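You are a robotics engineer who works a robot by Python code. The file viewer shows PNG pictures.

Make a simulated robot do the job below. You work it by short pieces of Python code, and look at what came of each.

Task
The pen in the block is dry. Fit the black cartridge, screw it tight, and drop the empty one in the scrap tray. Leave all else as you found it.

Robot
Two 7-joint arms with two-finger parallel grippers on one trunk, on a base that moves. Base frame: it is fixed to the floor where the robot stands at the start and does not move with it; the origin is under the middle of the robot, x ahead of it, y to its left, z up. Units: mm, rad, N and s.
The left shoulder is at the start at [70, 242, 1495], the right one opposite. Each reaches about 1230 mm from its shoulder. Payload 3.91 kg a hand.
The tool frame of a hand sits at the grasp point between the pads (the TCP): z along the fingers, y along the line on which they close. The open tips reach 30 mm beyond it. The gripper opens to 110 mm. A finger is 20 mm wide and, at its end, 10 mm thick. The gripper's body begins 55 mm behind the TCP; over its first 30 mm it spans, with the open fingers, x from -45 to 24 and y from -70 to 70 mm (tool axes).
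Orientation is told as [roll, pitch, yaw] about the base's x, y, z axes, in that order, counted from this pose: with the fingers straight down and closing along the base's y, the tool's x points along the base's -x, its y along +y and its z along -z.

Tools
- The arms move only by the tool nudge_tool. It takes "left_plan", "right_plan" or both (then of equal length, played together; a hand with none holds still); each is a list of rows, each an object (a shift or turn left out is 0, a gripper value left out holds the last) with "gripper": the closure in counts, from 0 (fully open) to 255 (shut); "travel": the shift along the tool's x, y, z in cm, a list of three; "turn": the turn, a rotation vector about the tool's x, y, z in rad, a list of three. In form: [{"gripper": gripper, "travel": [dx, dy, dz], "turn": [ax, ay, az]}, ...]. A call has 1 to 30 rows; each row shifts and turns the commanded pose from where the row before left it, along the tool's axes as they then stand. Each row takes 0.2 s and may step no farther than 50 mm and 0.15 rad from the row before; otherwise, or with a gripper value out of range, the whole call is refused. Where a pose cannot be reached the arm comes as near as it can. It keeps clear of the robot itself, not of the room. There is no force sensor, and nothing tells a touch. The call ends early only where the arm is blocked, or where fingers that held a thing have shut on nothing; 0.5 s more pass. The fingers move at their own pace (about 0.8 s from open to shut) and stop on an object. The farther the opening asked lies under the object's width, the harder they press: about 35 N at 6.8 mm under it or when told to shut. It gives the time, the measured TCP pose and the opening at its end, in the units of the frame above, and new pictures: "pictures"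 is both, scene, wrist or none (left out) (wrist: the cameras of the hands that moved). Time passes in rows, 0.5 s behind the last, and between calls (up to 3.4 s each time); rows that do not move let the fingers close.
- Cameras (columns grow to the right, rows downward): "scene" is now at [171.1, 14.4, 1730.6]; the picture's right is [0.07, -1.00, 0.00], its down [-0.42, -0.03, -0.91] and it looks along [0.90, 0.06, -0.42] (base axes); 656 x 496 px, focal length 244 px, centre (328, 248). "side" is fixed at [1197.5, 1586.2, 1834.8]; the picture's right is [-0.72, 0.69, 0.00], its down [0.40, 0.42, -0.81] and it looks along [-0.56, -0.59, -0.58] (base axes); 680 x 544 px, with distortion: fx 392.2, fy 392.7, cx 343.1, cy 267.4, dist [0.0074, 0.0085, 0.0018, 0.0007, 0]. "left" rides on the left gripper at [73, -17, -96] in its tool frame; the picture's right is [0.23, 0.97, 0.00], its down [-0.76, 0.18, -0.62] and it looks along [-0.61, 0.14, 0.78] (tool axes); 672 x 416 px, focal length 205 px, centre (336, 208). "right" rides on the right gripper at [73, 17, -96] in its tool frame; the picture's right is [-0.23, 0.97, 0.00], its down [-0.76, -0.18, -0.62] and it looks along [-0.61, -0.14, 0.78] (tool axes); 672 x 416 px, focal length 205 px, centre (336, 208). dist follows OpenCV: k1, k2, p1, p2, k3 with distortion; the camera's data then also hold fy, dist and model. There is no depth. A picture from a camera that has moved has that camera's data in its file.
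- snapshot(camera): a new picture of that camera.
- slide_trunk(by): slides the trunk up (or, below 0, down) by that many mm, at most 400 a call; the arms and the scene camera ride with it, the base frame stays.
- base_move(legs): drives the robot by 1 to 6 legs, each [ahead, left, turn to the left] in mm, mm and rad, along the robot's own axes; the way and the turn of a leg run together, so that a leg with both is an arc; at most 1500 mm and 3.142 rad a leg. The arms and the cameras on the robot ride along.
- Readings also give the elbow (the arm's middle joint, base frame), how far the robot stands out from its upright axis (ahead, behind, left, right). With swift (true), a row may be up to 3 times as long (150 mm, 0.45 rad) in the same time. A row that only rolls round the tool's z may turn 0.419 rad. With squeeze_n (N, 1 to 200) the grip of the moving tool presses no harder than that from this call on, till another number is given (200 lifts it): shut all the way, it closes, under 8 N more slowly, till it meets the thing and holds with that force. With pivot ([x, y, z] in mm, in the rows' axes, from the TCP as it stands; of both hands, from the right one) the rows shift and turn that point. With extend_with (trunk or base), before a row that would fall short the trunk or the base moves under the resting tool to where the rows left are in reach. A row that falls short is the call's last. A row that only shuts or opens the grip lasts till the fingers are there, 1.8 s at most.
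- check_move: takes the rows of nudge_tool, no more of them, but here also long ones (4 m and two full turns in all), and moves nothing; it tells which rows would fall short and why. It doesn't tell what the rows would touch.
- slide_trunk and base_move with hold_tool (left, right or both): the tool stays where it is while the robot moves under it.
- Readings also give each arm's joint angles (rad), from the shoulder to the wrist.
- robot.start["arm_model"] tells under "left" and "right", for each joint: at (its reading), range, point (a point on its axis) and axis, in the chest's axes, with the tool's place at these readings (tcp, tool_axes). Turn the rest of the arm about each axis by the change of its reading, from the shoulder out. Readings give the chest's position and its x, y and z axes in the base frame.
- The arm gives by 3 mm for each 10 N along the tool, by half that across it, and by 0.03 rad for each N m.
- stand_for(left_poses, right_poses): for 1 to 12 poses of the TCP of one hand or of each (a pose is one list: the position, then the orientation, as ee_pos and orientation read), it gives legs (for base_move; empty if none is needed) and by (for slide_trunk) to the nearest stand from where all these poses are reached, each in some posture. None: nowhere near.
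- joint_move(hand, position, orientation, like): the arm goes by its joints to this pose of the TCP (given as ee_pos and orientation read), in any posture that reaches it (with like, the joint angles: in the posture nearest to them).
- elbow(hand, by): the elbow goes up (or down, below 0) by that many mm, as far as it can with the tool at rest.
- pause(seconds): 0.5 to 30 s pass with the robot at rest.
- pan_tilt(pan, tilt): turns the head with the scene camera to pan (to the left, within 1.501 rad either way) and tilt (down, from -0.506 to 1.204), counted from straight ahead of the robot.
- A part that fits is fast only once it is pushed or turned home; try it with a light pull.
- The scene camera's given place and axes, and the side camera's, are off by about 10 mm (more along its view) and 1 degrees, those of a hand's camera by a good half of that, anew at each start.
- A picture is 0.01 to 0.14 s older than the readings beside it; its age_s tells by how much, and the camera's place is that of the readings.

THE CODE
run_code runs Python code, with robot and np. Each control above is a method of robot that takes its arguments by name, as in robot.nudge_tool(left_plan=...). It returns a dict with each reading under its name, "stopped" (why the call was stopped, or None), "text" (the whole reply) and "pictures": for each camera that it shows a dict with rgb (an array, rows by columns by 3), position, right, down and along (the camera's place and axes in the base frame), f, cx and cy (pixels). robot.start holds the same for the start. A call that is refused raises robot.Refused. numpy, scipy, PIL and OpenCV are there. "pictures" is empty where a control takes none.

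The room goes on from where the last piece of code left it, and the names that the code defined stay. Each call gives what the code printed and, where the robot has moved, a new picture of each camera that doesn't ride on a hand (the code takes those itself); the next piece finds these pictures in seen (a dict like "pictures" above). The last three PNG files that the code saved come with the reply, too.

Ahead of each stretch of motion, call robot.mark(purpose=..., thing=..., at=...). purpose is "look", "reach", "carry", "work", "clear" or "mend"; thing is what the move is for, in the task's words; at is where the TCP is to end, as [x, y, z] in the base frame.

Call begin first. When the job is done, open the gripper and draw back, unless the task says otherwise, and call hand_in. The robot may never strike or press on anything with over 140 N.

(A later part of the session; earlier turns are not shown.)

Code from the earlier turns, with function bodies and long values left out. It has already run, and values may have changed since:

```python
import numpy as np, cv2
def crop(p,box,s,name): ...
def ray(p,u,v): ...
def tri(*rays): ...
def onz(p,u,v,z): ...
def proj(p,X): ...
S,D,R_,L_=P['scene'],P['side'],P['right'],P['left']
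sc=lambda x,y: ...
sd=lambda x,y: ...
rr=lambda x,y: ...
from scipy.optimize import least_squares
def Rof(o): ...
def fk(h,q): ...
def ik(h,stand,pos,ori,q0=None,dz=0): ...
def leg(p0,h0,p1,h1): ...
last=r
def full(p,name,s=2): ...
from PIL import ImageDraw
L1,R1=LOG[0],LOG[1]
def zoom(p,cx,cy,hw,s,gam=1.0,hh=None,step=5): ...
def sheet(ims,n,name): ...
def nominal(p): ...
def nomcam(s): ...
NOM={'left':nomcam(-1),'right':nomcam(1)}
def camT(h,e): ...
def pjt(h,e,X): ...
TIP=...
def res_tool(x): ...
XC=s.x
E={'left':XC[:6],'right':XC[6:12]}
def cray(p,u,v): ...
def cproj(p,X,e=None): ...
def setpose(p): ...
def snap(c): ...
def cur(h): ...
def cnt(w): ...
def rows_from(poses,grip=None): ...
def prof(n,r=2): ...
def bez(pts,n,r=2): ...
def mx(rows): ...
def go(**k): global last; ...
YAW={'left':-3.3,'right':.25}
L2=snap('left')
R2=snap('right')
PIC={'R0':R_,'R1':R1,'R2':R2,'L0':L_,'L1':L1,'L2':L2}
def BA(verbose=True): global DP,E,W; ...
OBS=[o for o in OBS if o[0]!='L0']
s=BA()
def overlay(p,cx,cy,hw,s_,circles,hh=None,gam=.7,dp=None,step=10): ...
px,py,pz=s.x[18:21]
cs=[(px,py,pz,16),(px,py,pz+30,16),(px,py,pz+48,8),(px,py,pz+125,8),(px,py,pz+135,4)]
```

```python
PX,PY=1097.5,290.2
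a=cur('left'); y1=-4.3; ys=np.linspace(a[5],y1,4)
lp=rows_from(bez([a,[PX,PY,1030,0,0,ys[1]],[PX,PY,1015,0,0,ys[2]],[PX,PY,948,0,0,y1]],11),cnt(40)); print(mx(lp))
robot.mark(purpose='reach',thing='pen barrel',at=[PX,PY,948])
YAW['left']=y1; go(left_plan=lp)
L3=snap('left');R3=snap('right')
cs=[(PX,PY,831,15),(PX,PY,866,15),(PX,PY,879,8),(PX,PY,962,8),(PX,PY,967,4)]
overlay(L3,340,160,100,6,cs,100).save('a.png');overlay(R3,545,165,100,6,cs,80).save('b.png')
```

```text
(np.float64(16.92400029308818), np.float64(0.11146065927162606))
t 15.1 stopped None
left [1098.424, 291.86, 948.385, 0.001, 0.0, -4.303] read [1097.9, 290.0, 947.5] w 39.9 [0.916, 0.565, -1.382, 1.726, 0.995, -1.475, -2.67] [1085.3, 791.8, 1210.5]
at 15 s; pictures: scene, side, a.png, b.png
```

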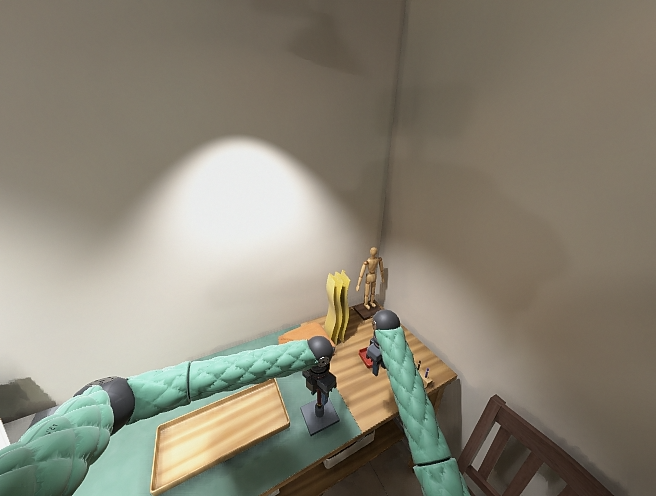

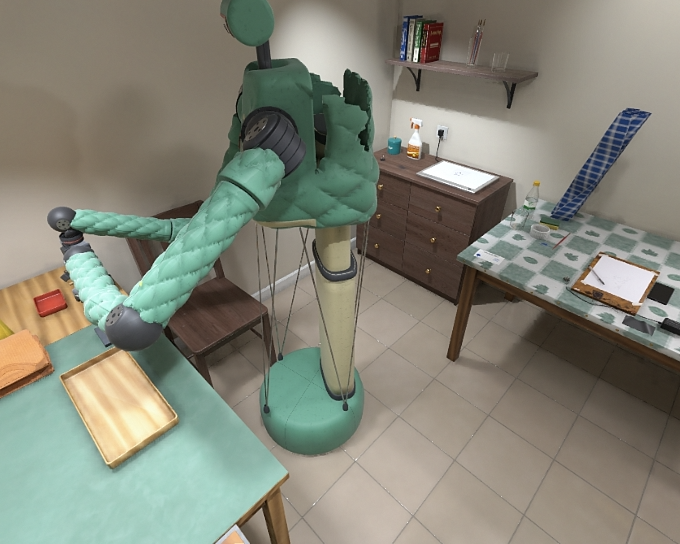

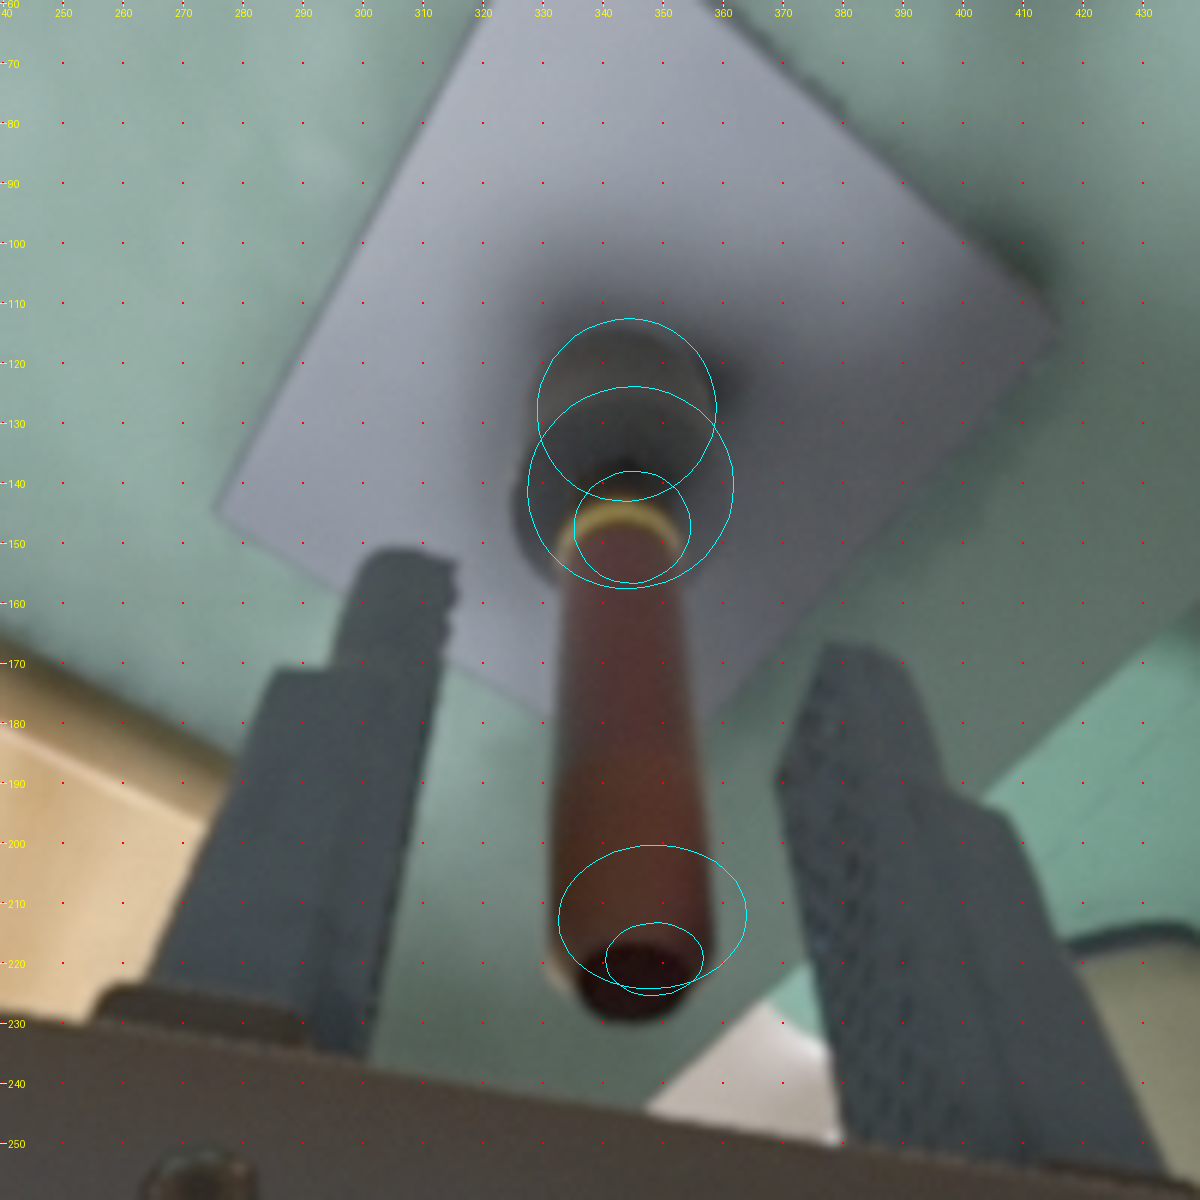

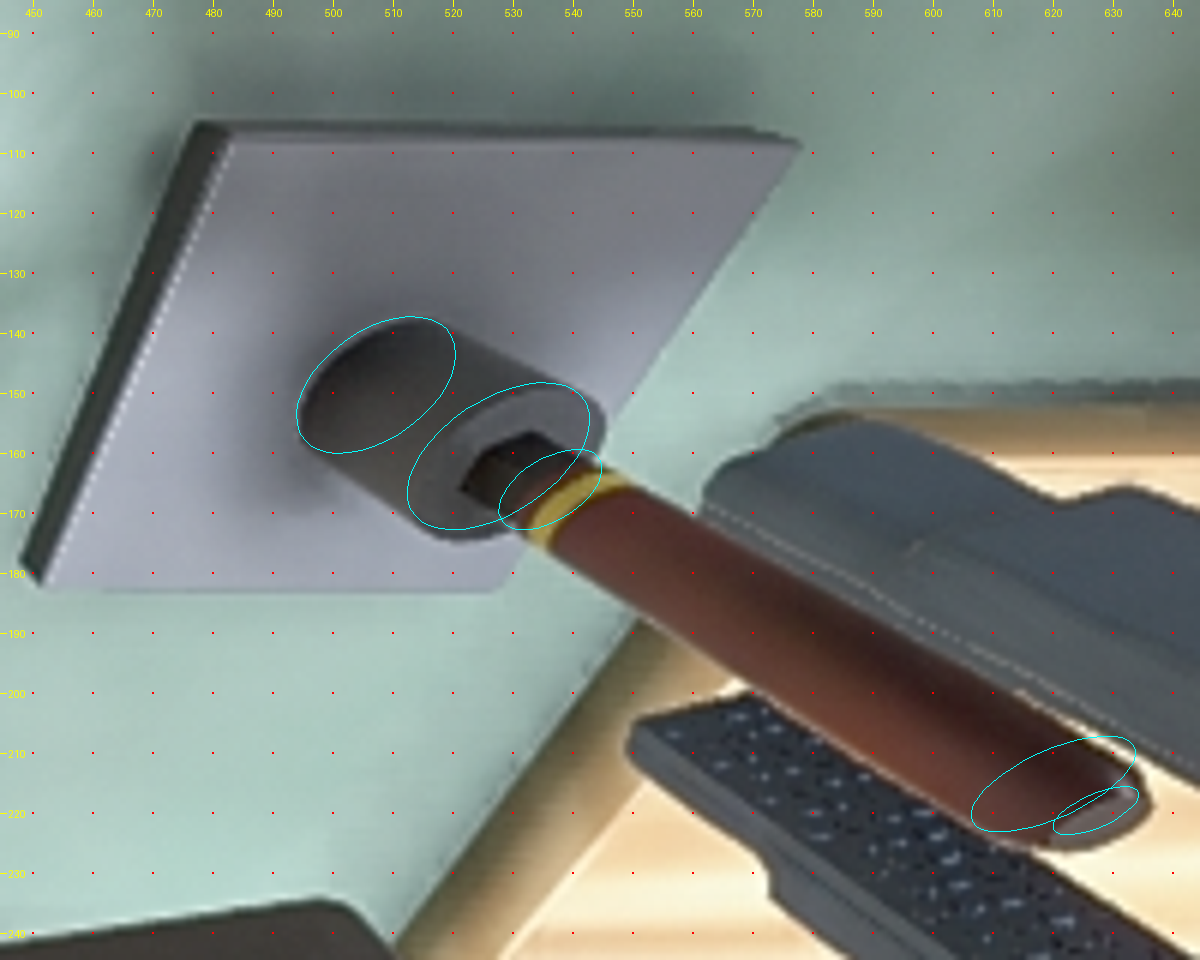

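```python
from scipy.ndimage import map_coordinates, gaussian_filter
def avg(c,n=6):
    ps=[robot.snapshot(camera=c)['pictures'][c] for _ in range(n)]; p=ps[-1]; p['cam']=c
    p['rgb']=np.mean([q['rgb'] for q in ps],0).round().astype(np.uint8)
    if c in NOM:
        setpose(p); p['tcp']=(p['tcp']+last[c+'_ee_pos'])/2; o=np.array(last[c+'_orientation']); o[2]+=2*np.pi*round((p['ori'][2]-o[2])/2/np.pi); p['ori']=(p['ori']+o)/2; p['w']=last[c+'_grip_width']
    return p
L3=avg('left'); print(robot.snapshot(camera='left').get('t'))
cp=[cproj(L3,W[k]) for k in 'ACD']; print(cp)
sheet([zoom(L3,u,v,15,14,.7) for u,v in cp]+[zoom(L3,345,222,15,14,.6),zoom(L3,375,178,15,14,.6),zoom(L3,312,160,15,14,.6)],3,'a.png')
```

```text
None
[array([418.12804669, 112.57003446]), array([275.82595446, 144.45206023]), array([333.73239062,  35.6909949 ])]
at 15 s; pictures: a.png
```

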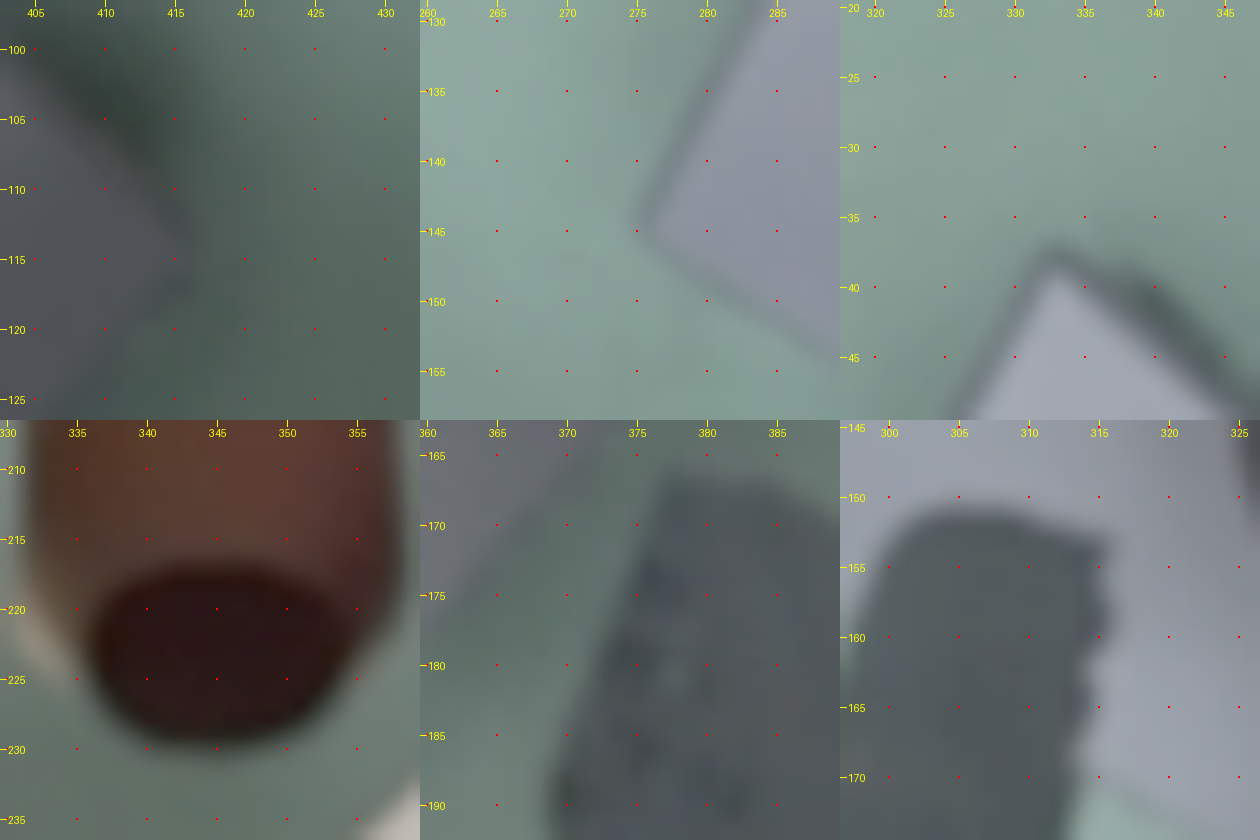

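```python
PIC['L3']=L3
OBS+=[('L3','A',416.8,114.6,.7),('L3','C',274.7,145.3,.4),('L3','D',332.7,38.2,.4),('L3','top',345.1,223.3,.3)]
TIP['left']+=[(1,20,377,166.1),(-1,20,368.2,189.5),(1,-20,316,152.7)]
s=BA()
def intool(pn,X): p=PIC[pn];d=DP[pn]; return ((np.array(X)-p['tcp']-d[:3])@Rof(p['ori']+d[3:])).round(2)
print('top in tool',intool('L3',W['top']),'plate centre in tool',intool('L3',s.x[18:21]),L3['tcp'],L3['ori'])
```

```text
E [ -7.023  -1.391   2.995   0.014  -0.01    0.009  -3.577   3.318   4.177  -0.      0.008  -0.007  22.831  45.092  24.772 -62.447   9.429  29.89 ] 
sd [0.276 0.211 0.531 0.001 0.002 0.001 0.269 0.205 0.53  0.001 0.002 0.001 0.341 0.279 0.163 0.544 0.069 0.492 0.471 0.543 0.977 0.193 0.206 0.002] 
plate [1097.543  290.853  830.652   49.082   53.986    0.017]
{'black': [1078.9, -144.6, 893.4], 'blue': [1038.7, -147.0, 894.0], 'corner': [1005.6, -297.3, 815.1], 'green': [1119.3, -142.5, 893.0], 'mat': [986.9, 182.3, 818.6], 'top': [1098.1, 290.2, 967.8], 'A': [1049.4, 236.0, 830.7], 'B': [1047.5, 344.0, 830.7], 'C': [1145.7, 345.7, 830.7], 'D': [1147.5, 237.7, 830.7]}
L2 [ 0.324   0.4639 -0.1798 -0.0006  0.0004 -0.0005]
L3 [ 0.118  -1.0024 -0.2694  0.0002  0.0002  0.0006]
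R0 [ 0.3435  0.0509  1.0976  0.0005 -0.0012  0.0005]
R1 [-0.2643  0.6103 -0.5405  0.0012  0.0005 -0.0008]
R2 [-0.5212 -0.1227 -0.1079 -0.0002  0.0002  0.0003]
[('L2', 'A', [-1.6, -0.6]), ('R0', 'corner', [-1.1, 1.5])] cost 73.92758066422448 72
top in tool [ -0.25   0.05 -20.1 ] plate centre in tool [ -1.31   0.19 117.02] [1098.16193307  290.92983008  947.94255695] [0.00082036 0.00117674 1.97993023]
at 15 s; pictures: none, as the robot has not moved
```

```python
robot.mark(purpose='work',thing='pen barrel',at=[PX,PY,948])
lp=[{'gripper':255,'travel':[-0.04,0,0]},{'gripper':255},{},{}]+[{'turn':[0,0,-a]} for a in(.08,.14,.14,.14,.14,.08)]
YAW['left']+=.72; go(left_plan=lp,squeeze_n=25)
def look():
    global Lp,Rp
    Lp=avg('left',4);Rp=avg('right',4)
    sheet([zoom(Lp,345,150,90,4,.7,90,10),zoom(Rp,545,165,100,4,.7,90,10)],2,'a.png')
    sheet([zoom(R2,535,165,25,12,.6),zoom(Rp,535,165,25,12,.6)],2,'b.png')
look()
```

```text
t 18.3 stopped None
left [1097.64, 290.627, 948.61, -0.003, 0.006, -3.581] read [1097.4, 290.6, 949.7] w 14.8 [0.829, 0.546, -1.265, 1.728, 0.925, -1.546, -1.993] [1065.6, 792.4, 1177.8]
at 18 s; pictures: scene, side, a.png, b.png
```

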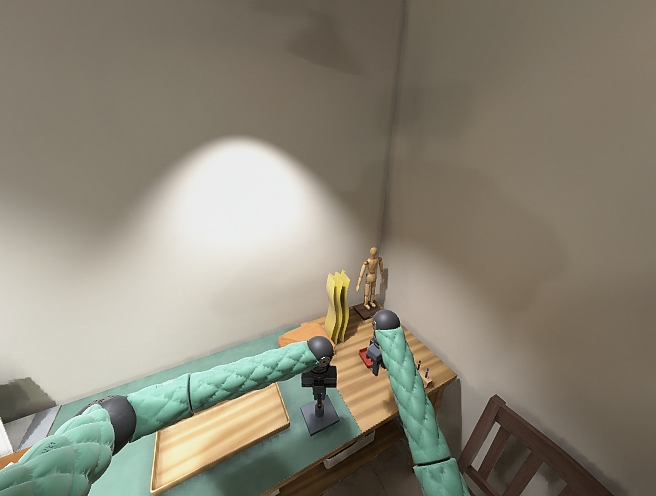

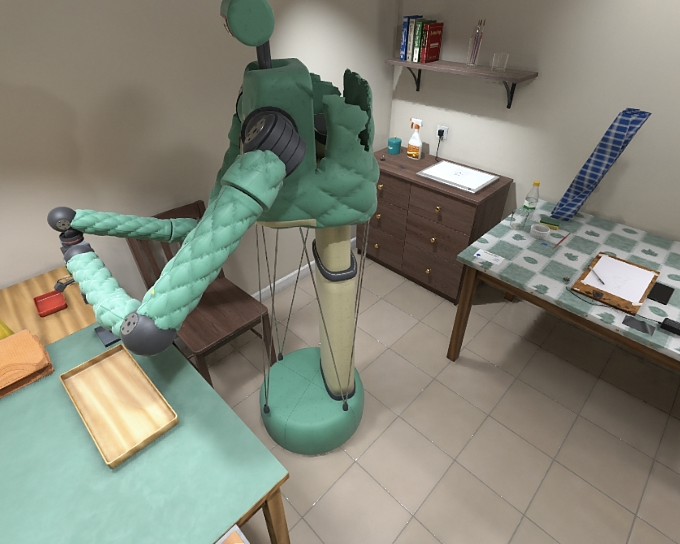

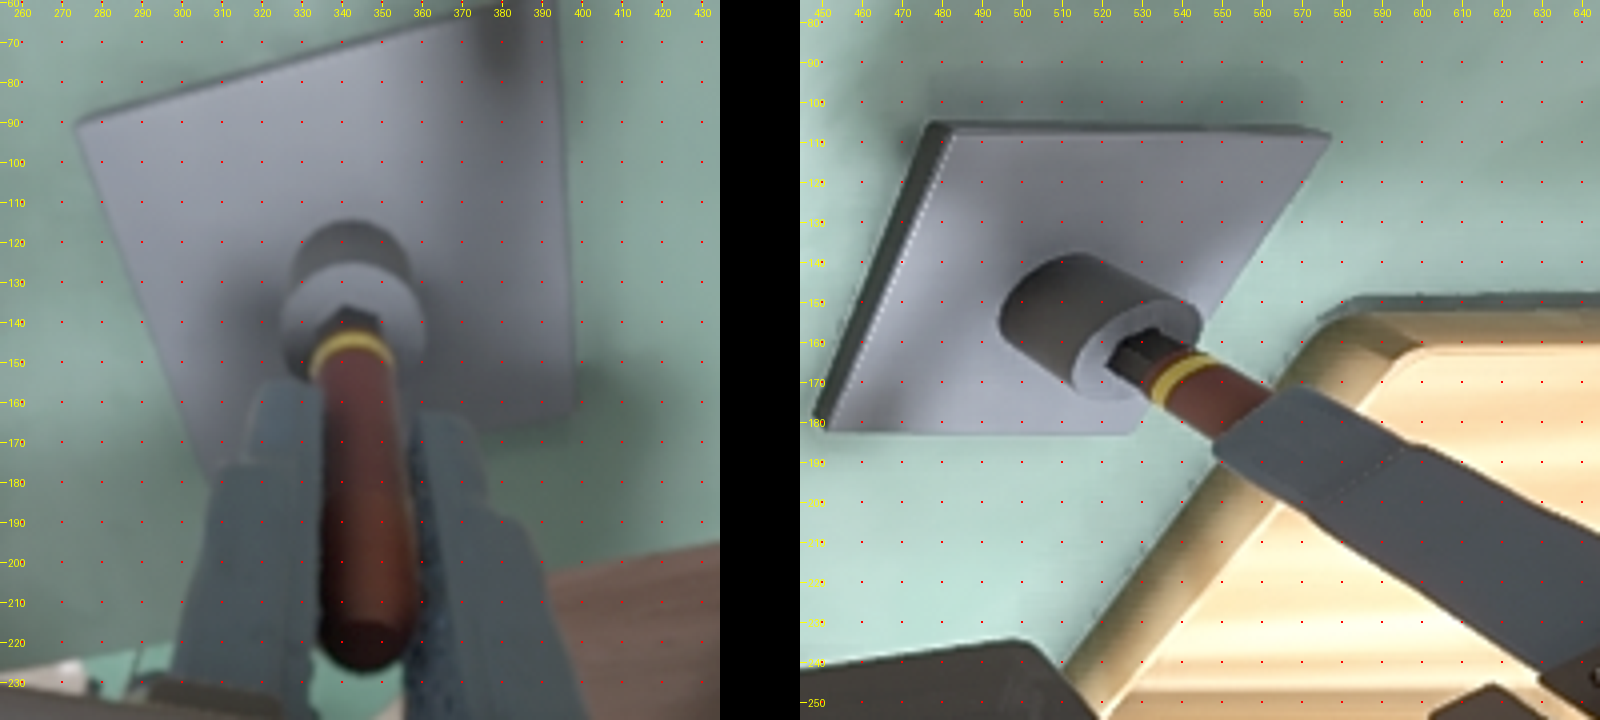

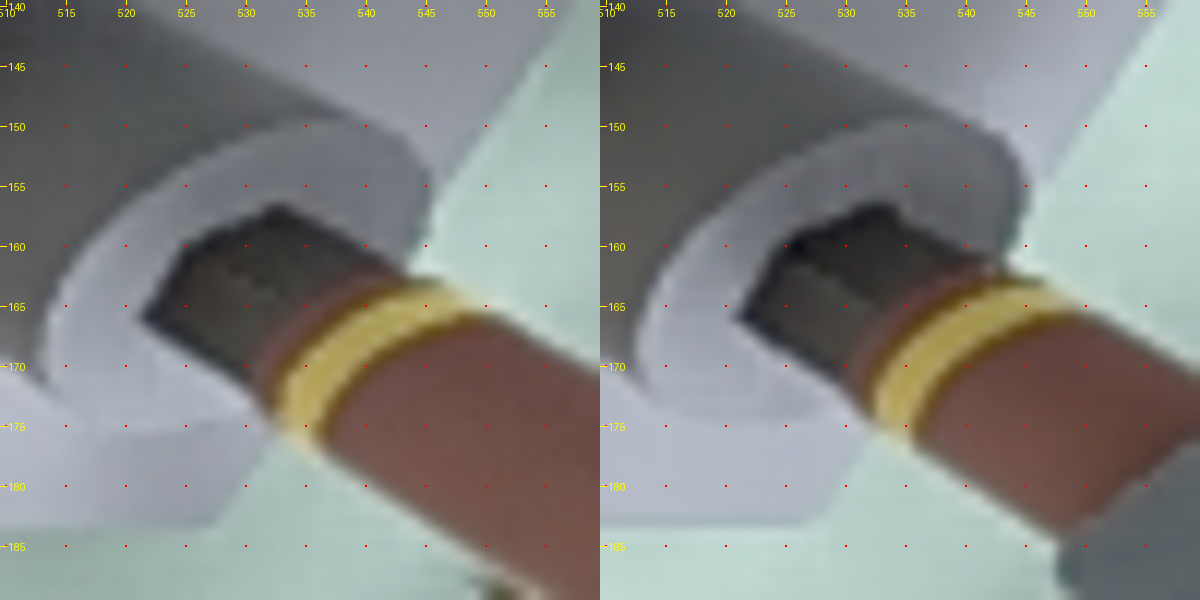

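```python
def helix(ang,dz,n,r=2):
    return [{'turn':[0,0,-ang*w],'travel':[0,0,-dz*w/10]} for w in np.diff(prof(n,r))]
lp=helix(5.0,1.8,20); print(mx(lp)); print(robot.check_move(left_plan=lp)['text'])
```

```text
(np.float64(0.10000000000000006), np.float64(0.2777777777777779))
every row is in reach
at 18 s; pictures: scene, side
```

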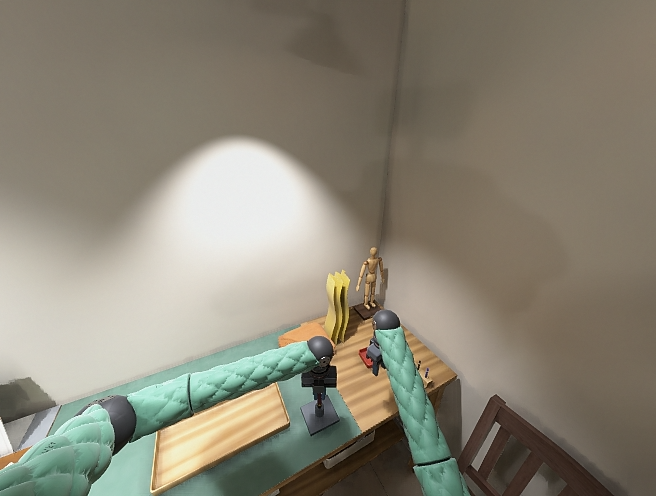

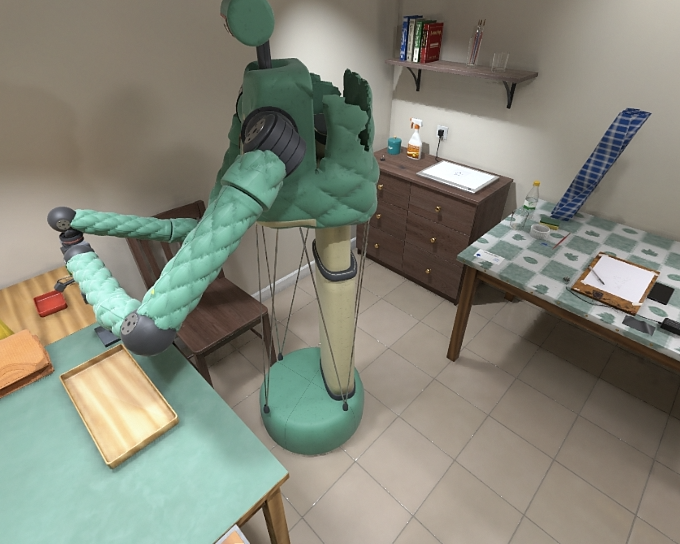

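```python
L4,R4=Lp,Rp
robot.mark(purpose='work',thing='pen barrel',at=[PX,PY,950])
YAW['left']+=5.0; go(left_plan=lp,swift=True)
look()
```

```text
t 22.7 stopped None
left [1096.814, 290.755, 949.781, -0.009, 0.002, 1.424] read [1096.0, 290.5, 950.1] w 14.8 [0.232, -0.11, -0.23, 1.73, -0.059, -1.963, 2.147] [734.1, 609.5, 980.8]
at 23 s; pictures: scene, side, a.png, b.png
```

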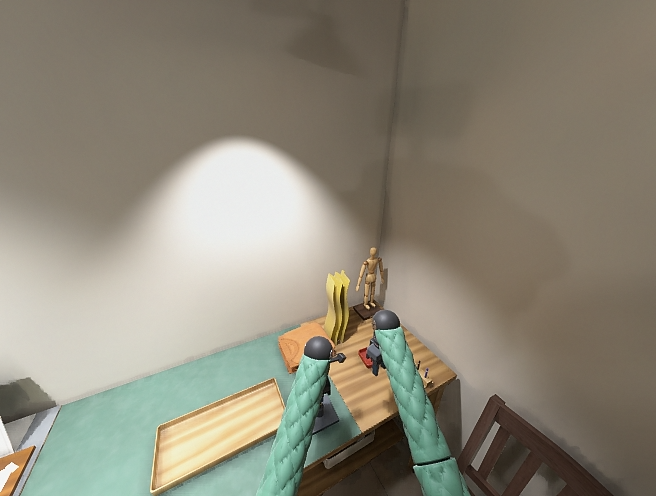

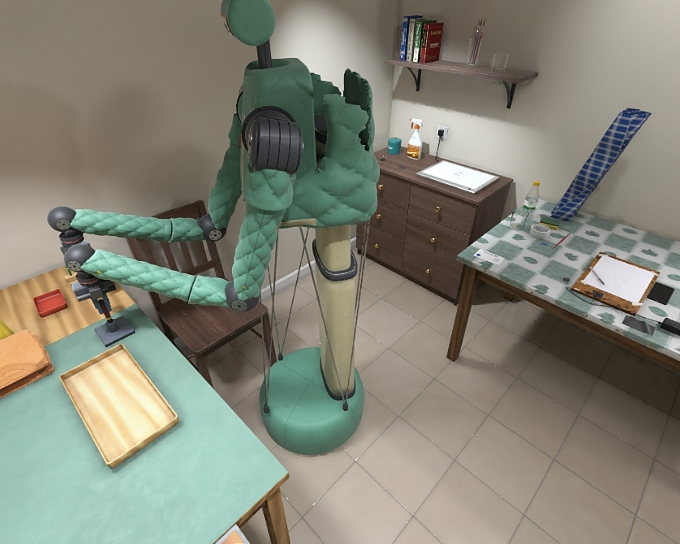

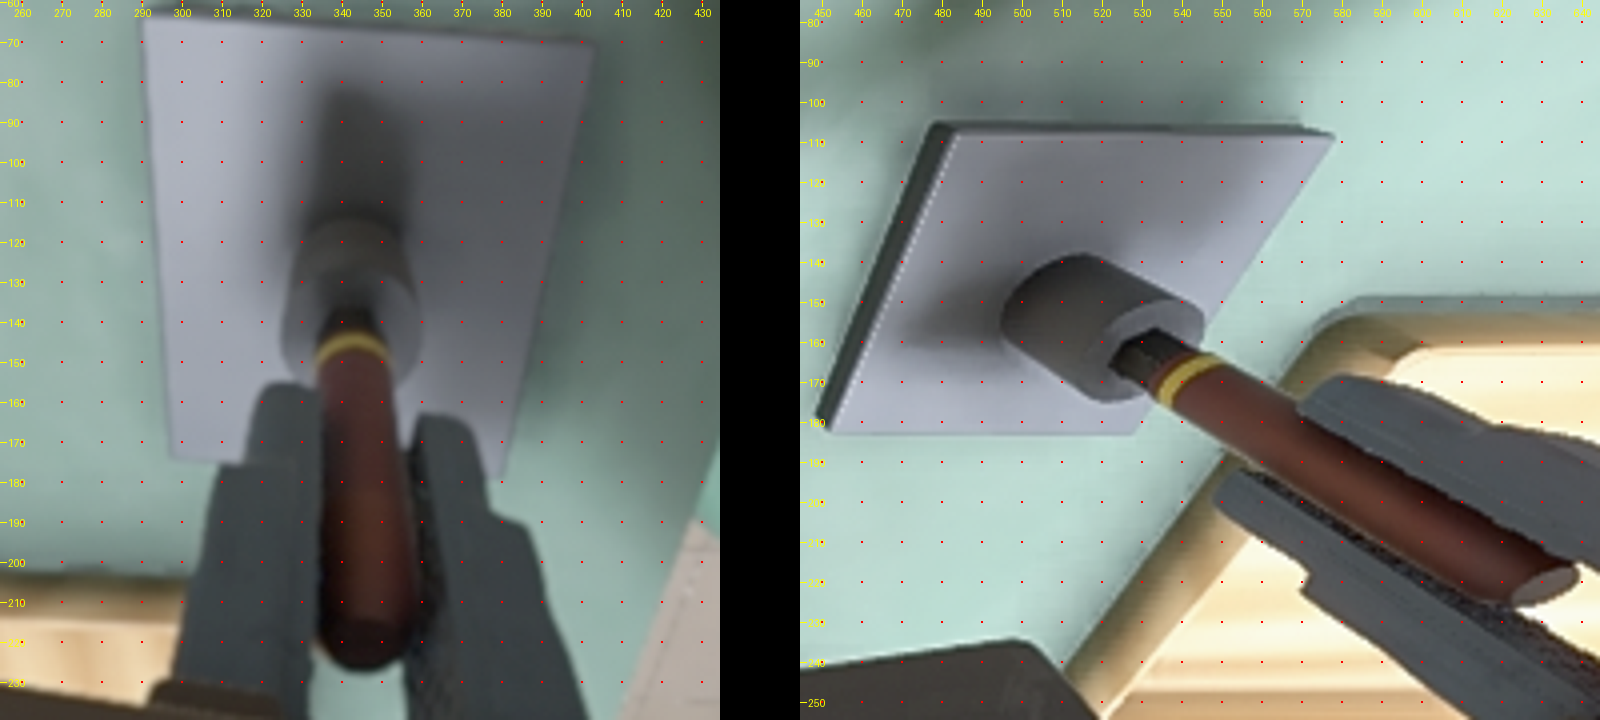

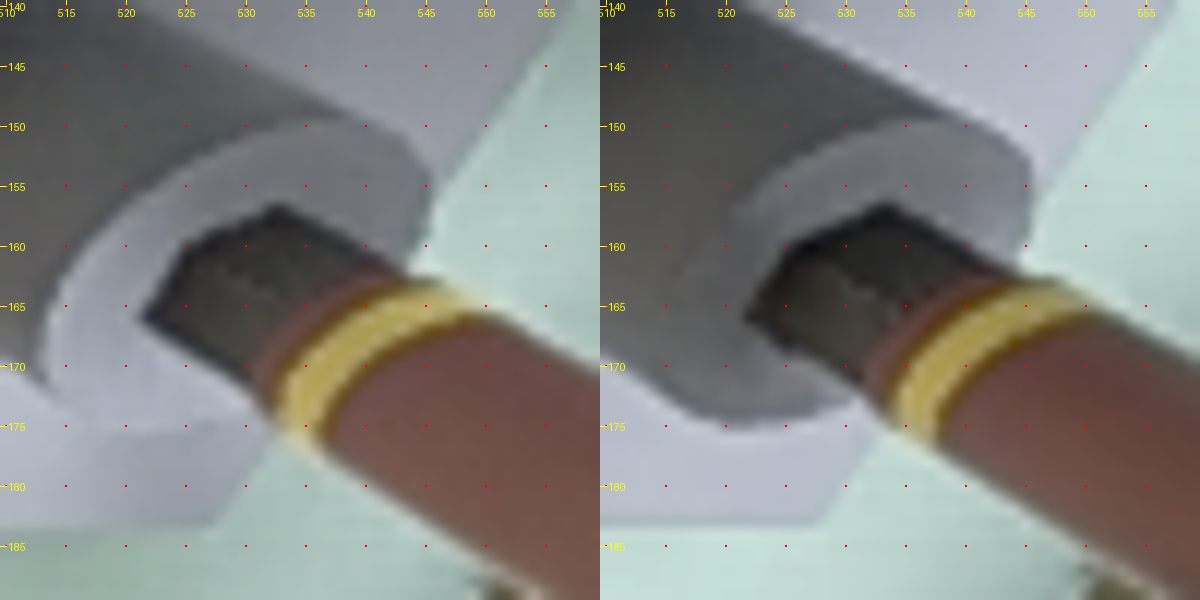

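```python
L5,R5=Lp,Rp
lp=helix(.7,.2,6,1)+[{'travel':[0,0,-.13]}]*3
robot.mark(purpose='work',thing='pen barrel',at=[PX,PY,954])
YAW['left']+=.7; go(left_plan=lp)
look()
```

```text
t 24.7 stopped None
left [1096.633, 291.94, 953.622, -0.006, 0.004, 2.123] read [1096.7, 289.4, 953.4] w 14.7 [0.236, -0.113, -0.229, 1.733, -0.066, -1.972, 2.841] [736.6, 610.9, 983.7]
at 25 s; pictures: scene, side, a.png, b.png
```

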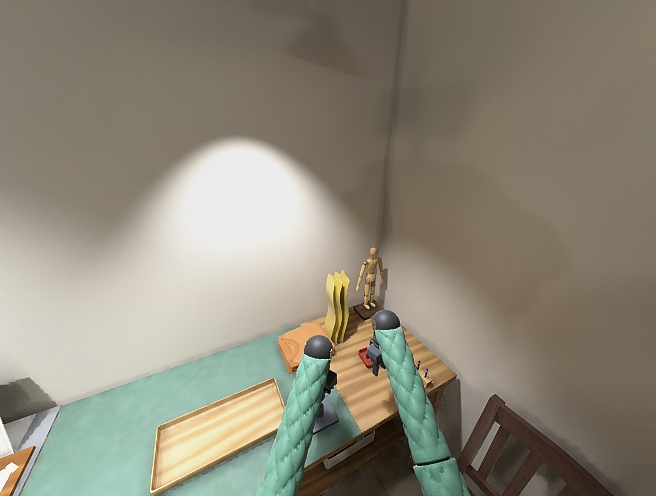

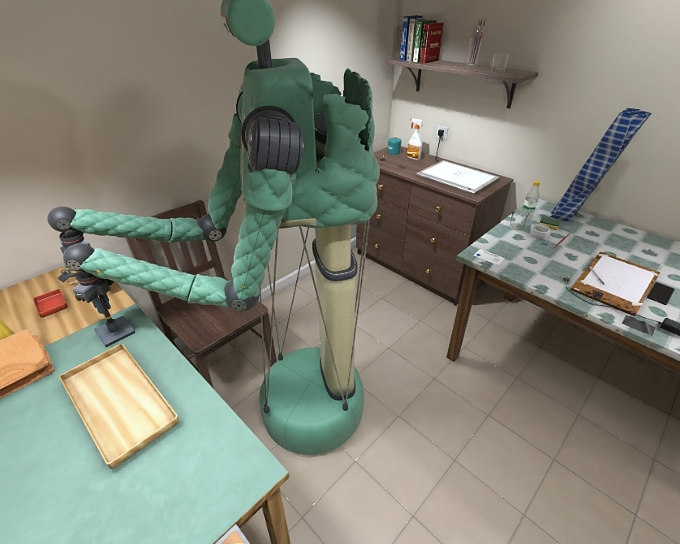

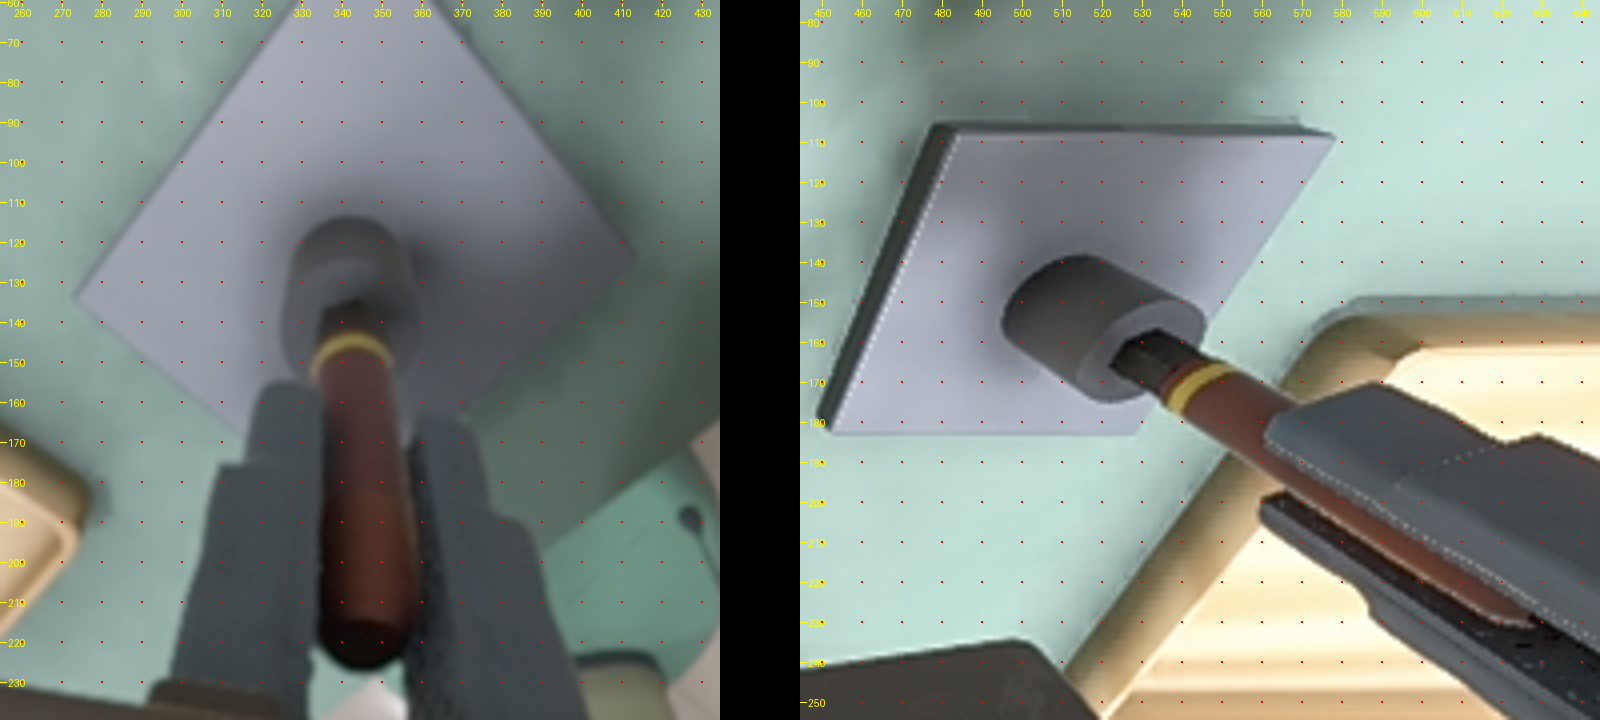

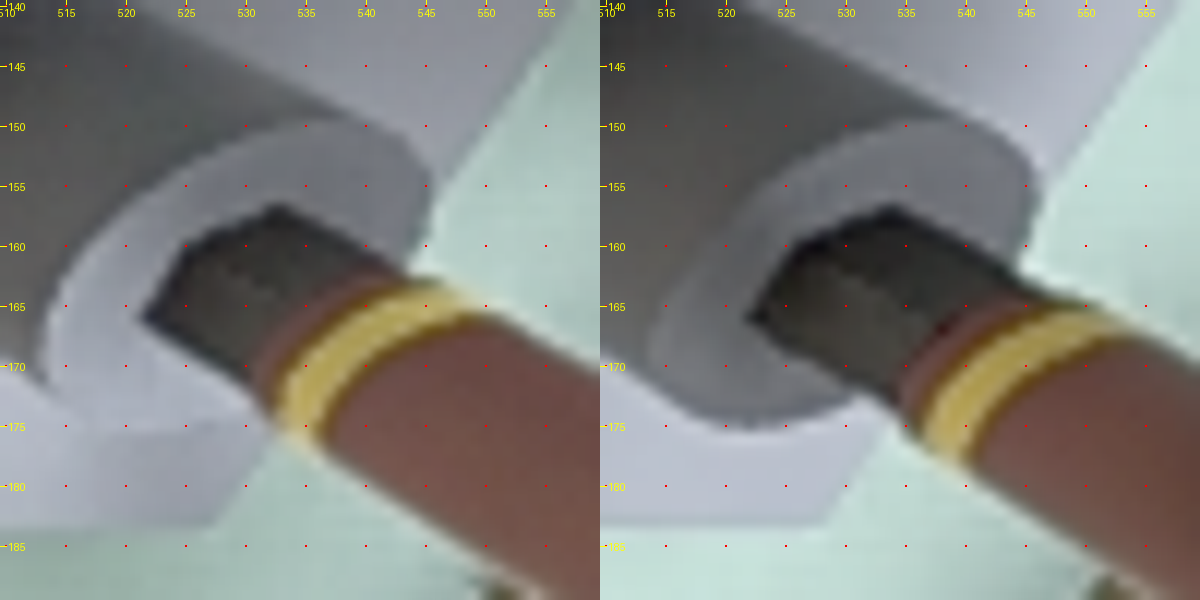

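```python
L6=Lp;R6=avg('right',12)
def boost(p,k): q=dict(p); q['rgb']=np.clip(p['rgb']*float(k),0,255).astype(np.uint8); return q
sheet([zoom(boost(p,3),533,165,16,16,.8) for p in(R4,R5,R6)],3,'a.png')
Dp=avg('side',8); sheet([zoom(boost(p,1.5),110,320,14,18,.7) for p in(D,Dp)],2,'b.png')
```

```text
at 25 s; pictures: a.png, b.png
```

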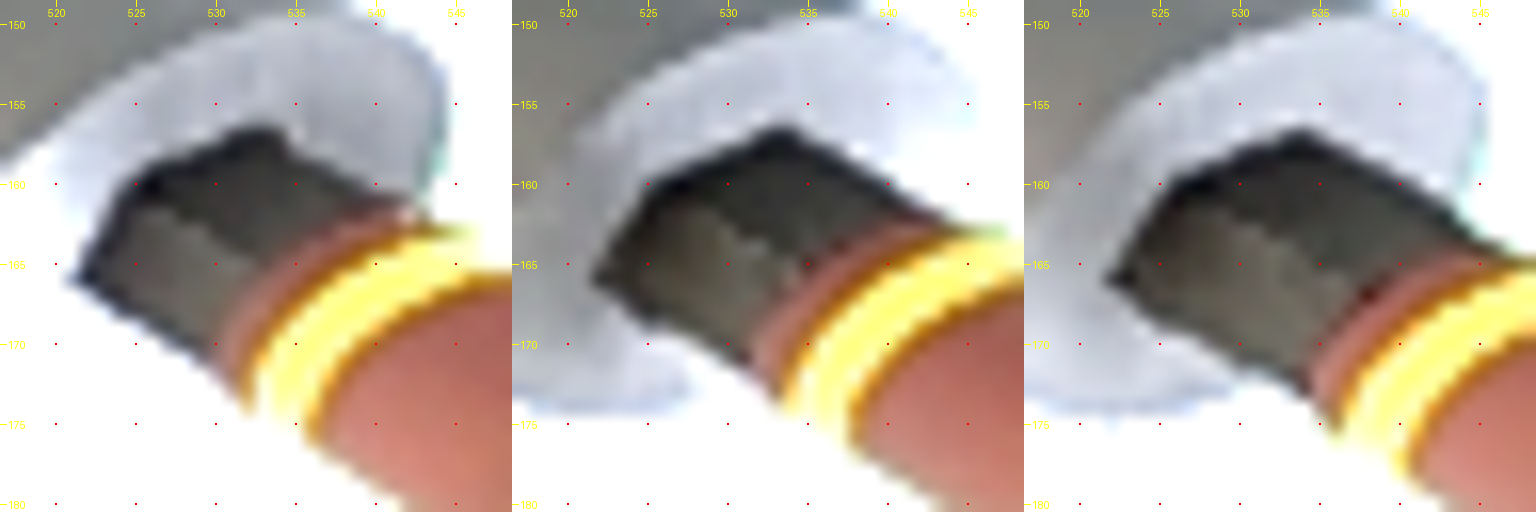

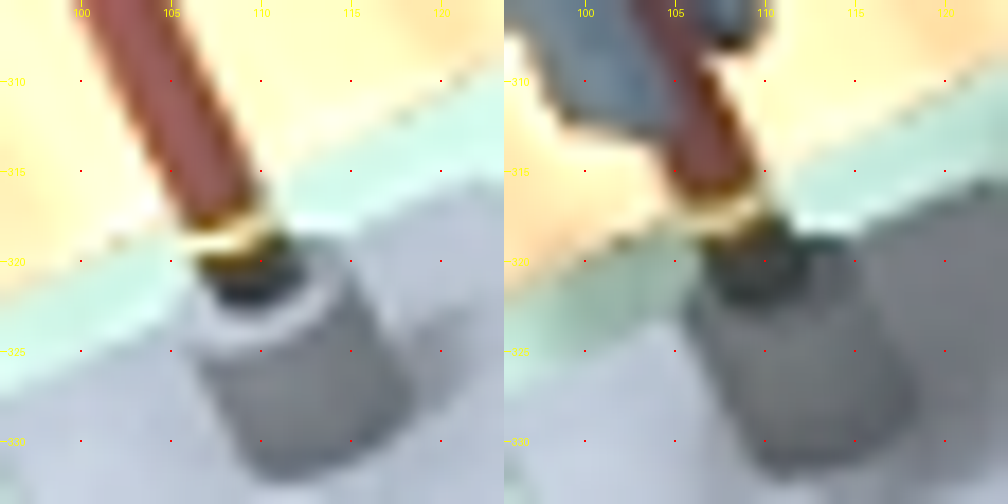

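```python
def roll(ang,n,r=1): return [{'turn':[0,0,-ang*w]} for w in np.diff(prof(n,r))]
robot.mark(purpose='work',thing='pen barrel',at=[PX,PY,949.5])
lp=[{'travel':[0,0,.21]}]*2+[{'gripper':cnt(32)}]+roll(-6.42,17)
YAW['left']-=6.42; go(left_plan=lp)
look(); L7,R7=Lp,Rp
sheet([zoom(boost(p,3),533,165,16,16,.8) for p in(R3,R7)],2,'b.png')
sheet([zoom(p,345,185,25,8,.6,55) for p in(L3,L7)],2,'c.png')
```

```text
t 29.4 stopped None
left [1099.485, 292.843, 950.654, -0.003, 0.004, -4.305] read [1098.5, 291.1, 949.3] w 31.8 [1.005, 0.578, -1.499, 1.731, 1.047, -1.407, -2.627] [1106.3, 787.8, 1242.8]
at 29 s; pictures: scene, side, a.png, b.png, c.png
```

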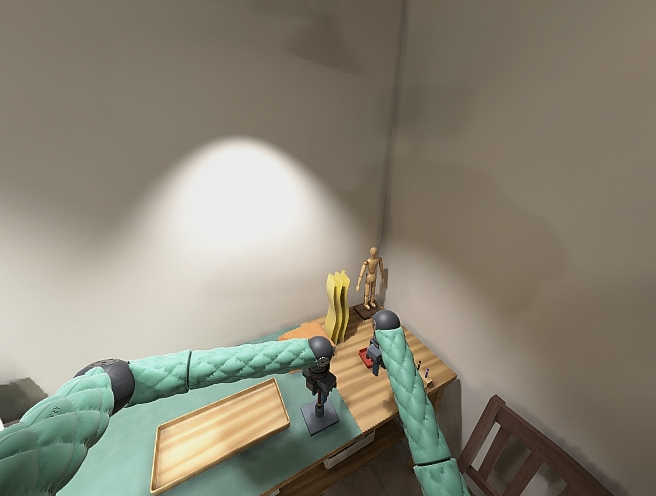

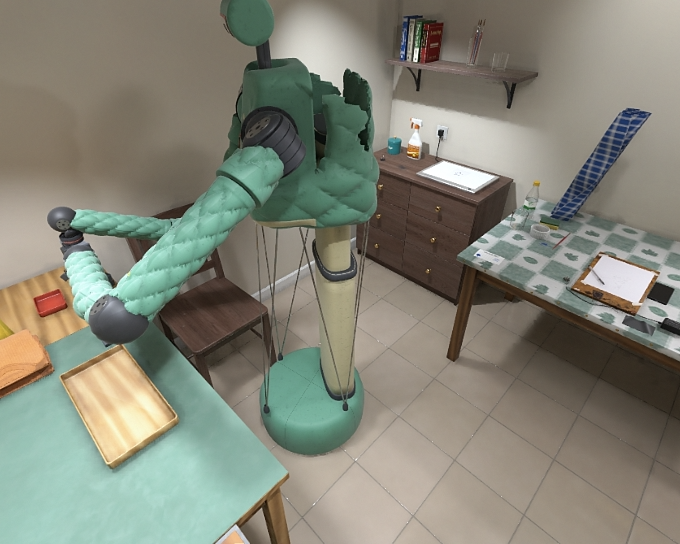

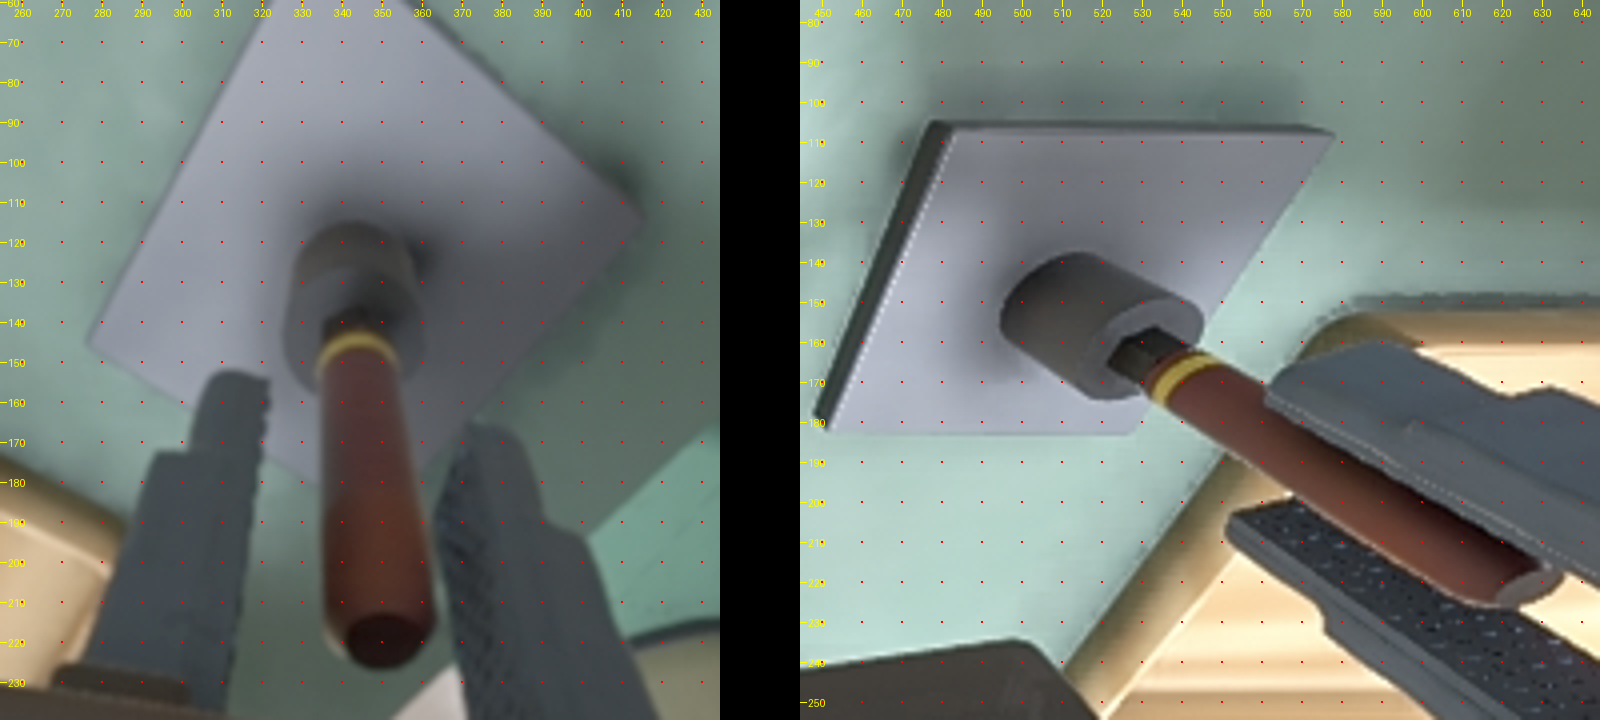

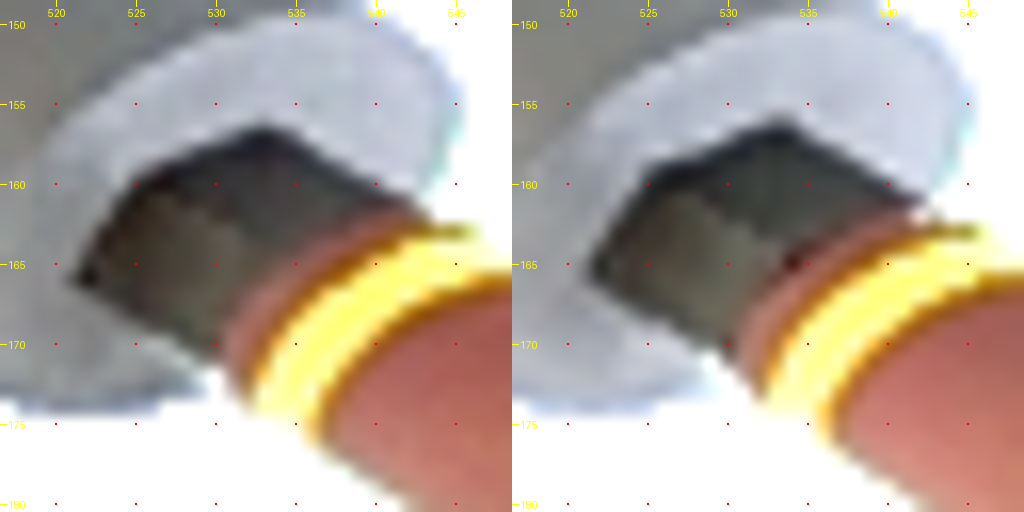

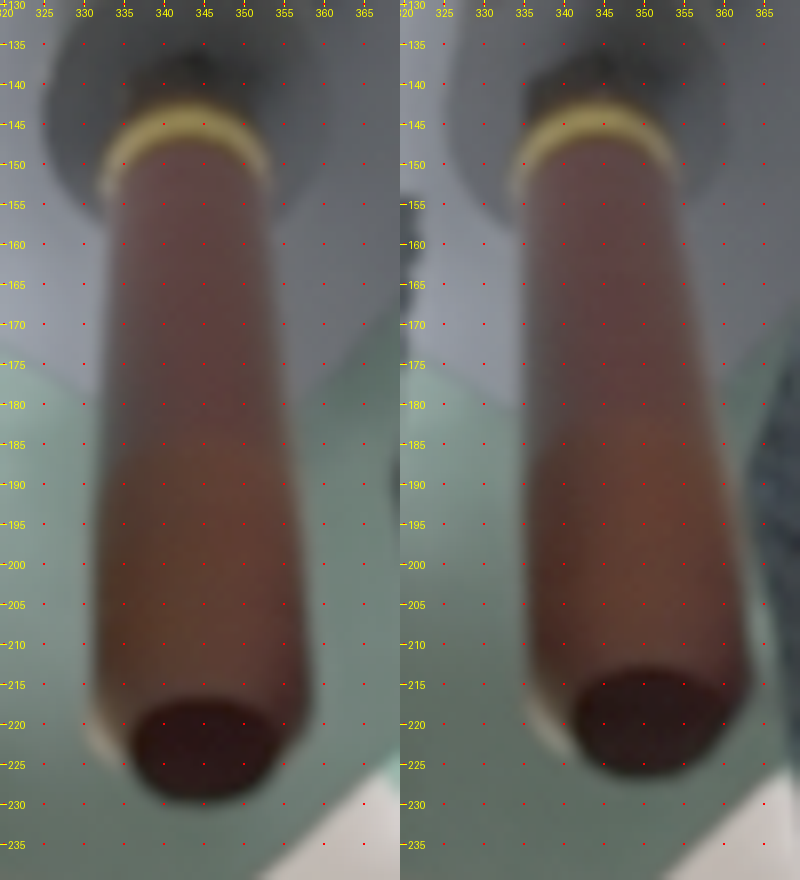

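```python
robot.mark(purpose='work',thing='pen barrel',at=[PX,PY,954.5])
lp=helix(6.42,1.0,24)
for r_ in lp[-5:]: r_['travel'][2]-=.08
lp=[{'gripper':255}]+lp
YAW['left']+=6.42; go(left_plan=lp,swift=True)
look(); L8,R8=Lp,Rp
sheet([zoom(boost(p,3),533,165,16,16,.8) for p in(R6,R8)],2,'b.png')
```

```text
t 35.5 stopped None
left [1097.556, 290.127, 952.324, -0.007, 0.001, 2.123] read [1096.0, 289.7, 952.8] w 15.1 [0.234, -0.12, -0.222, 1.731, -0.077, -1.974, 2.834] [731.4, 606.1, 981.8]
at 35 s; pictures: scene, side, a.png, b.png
```

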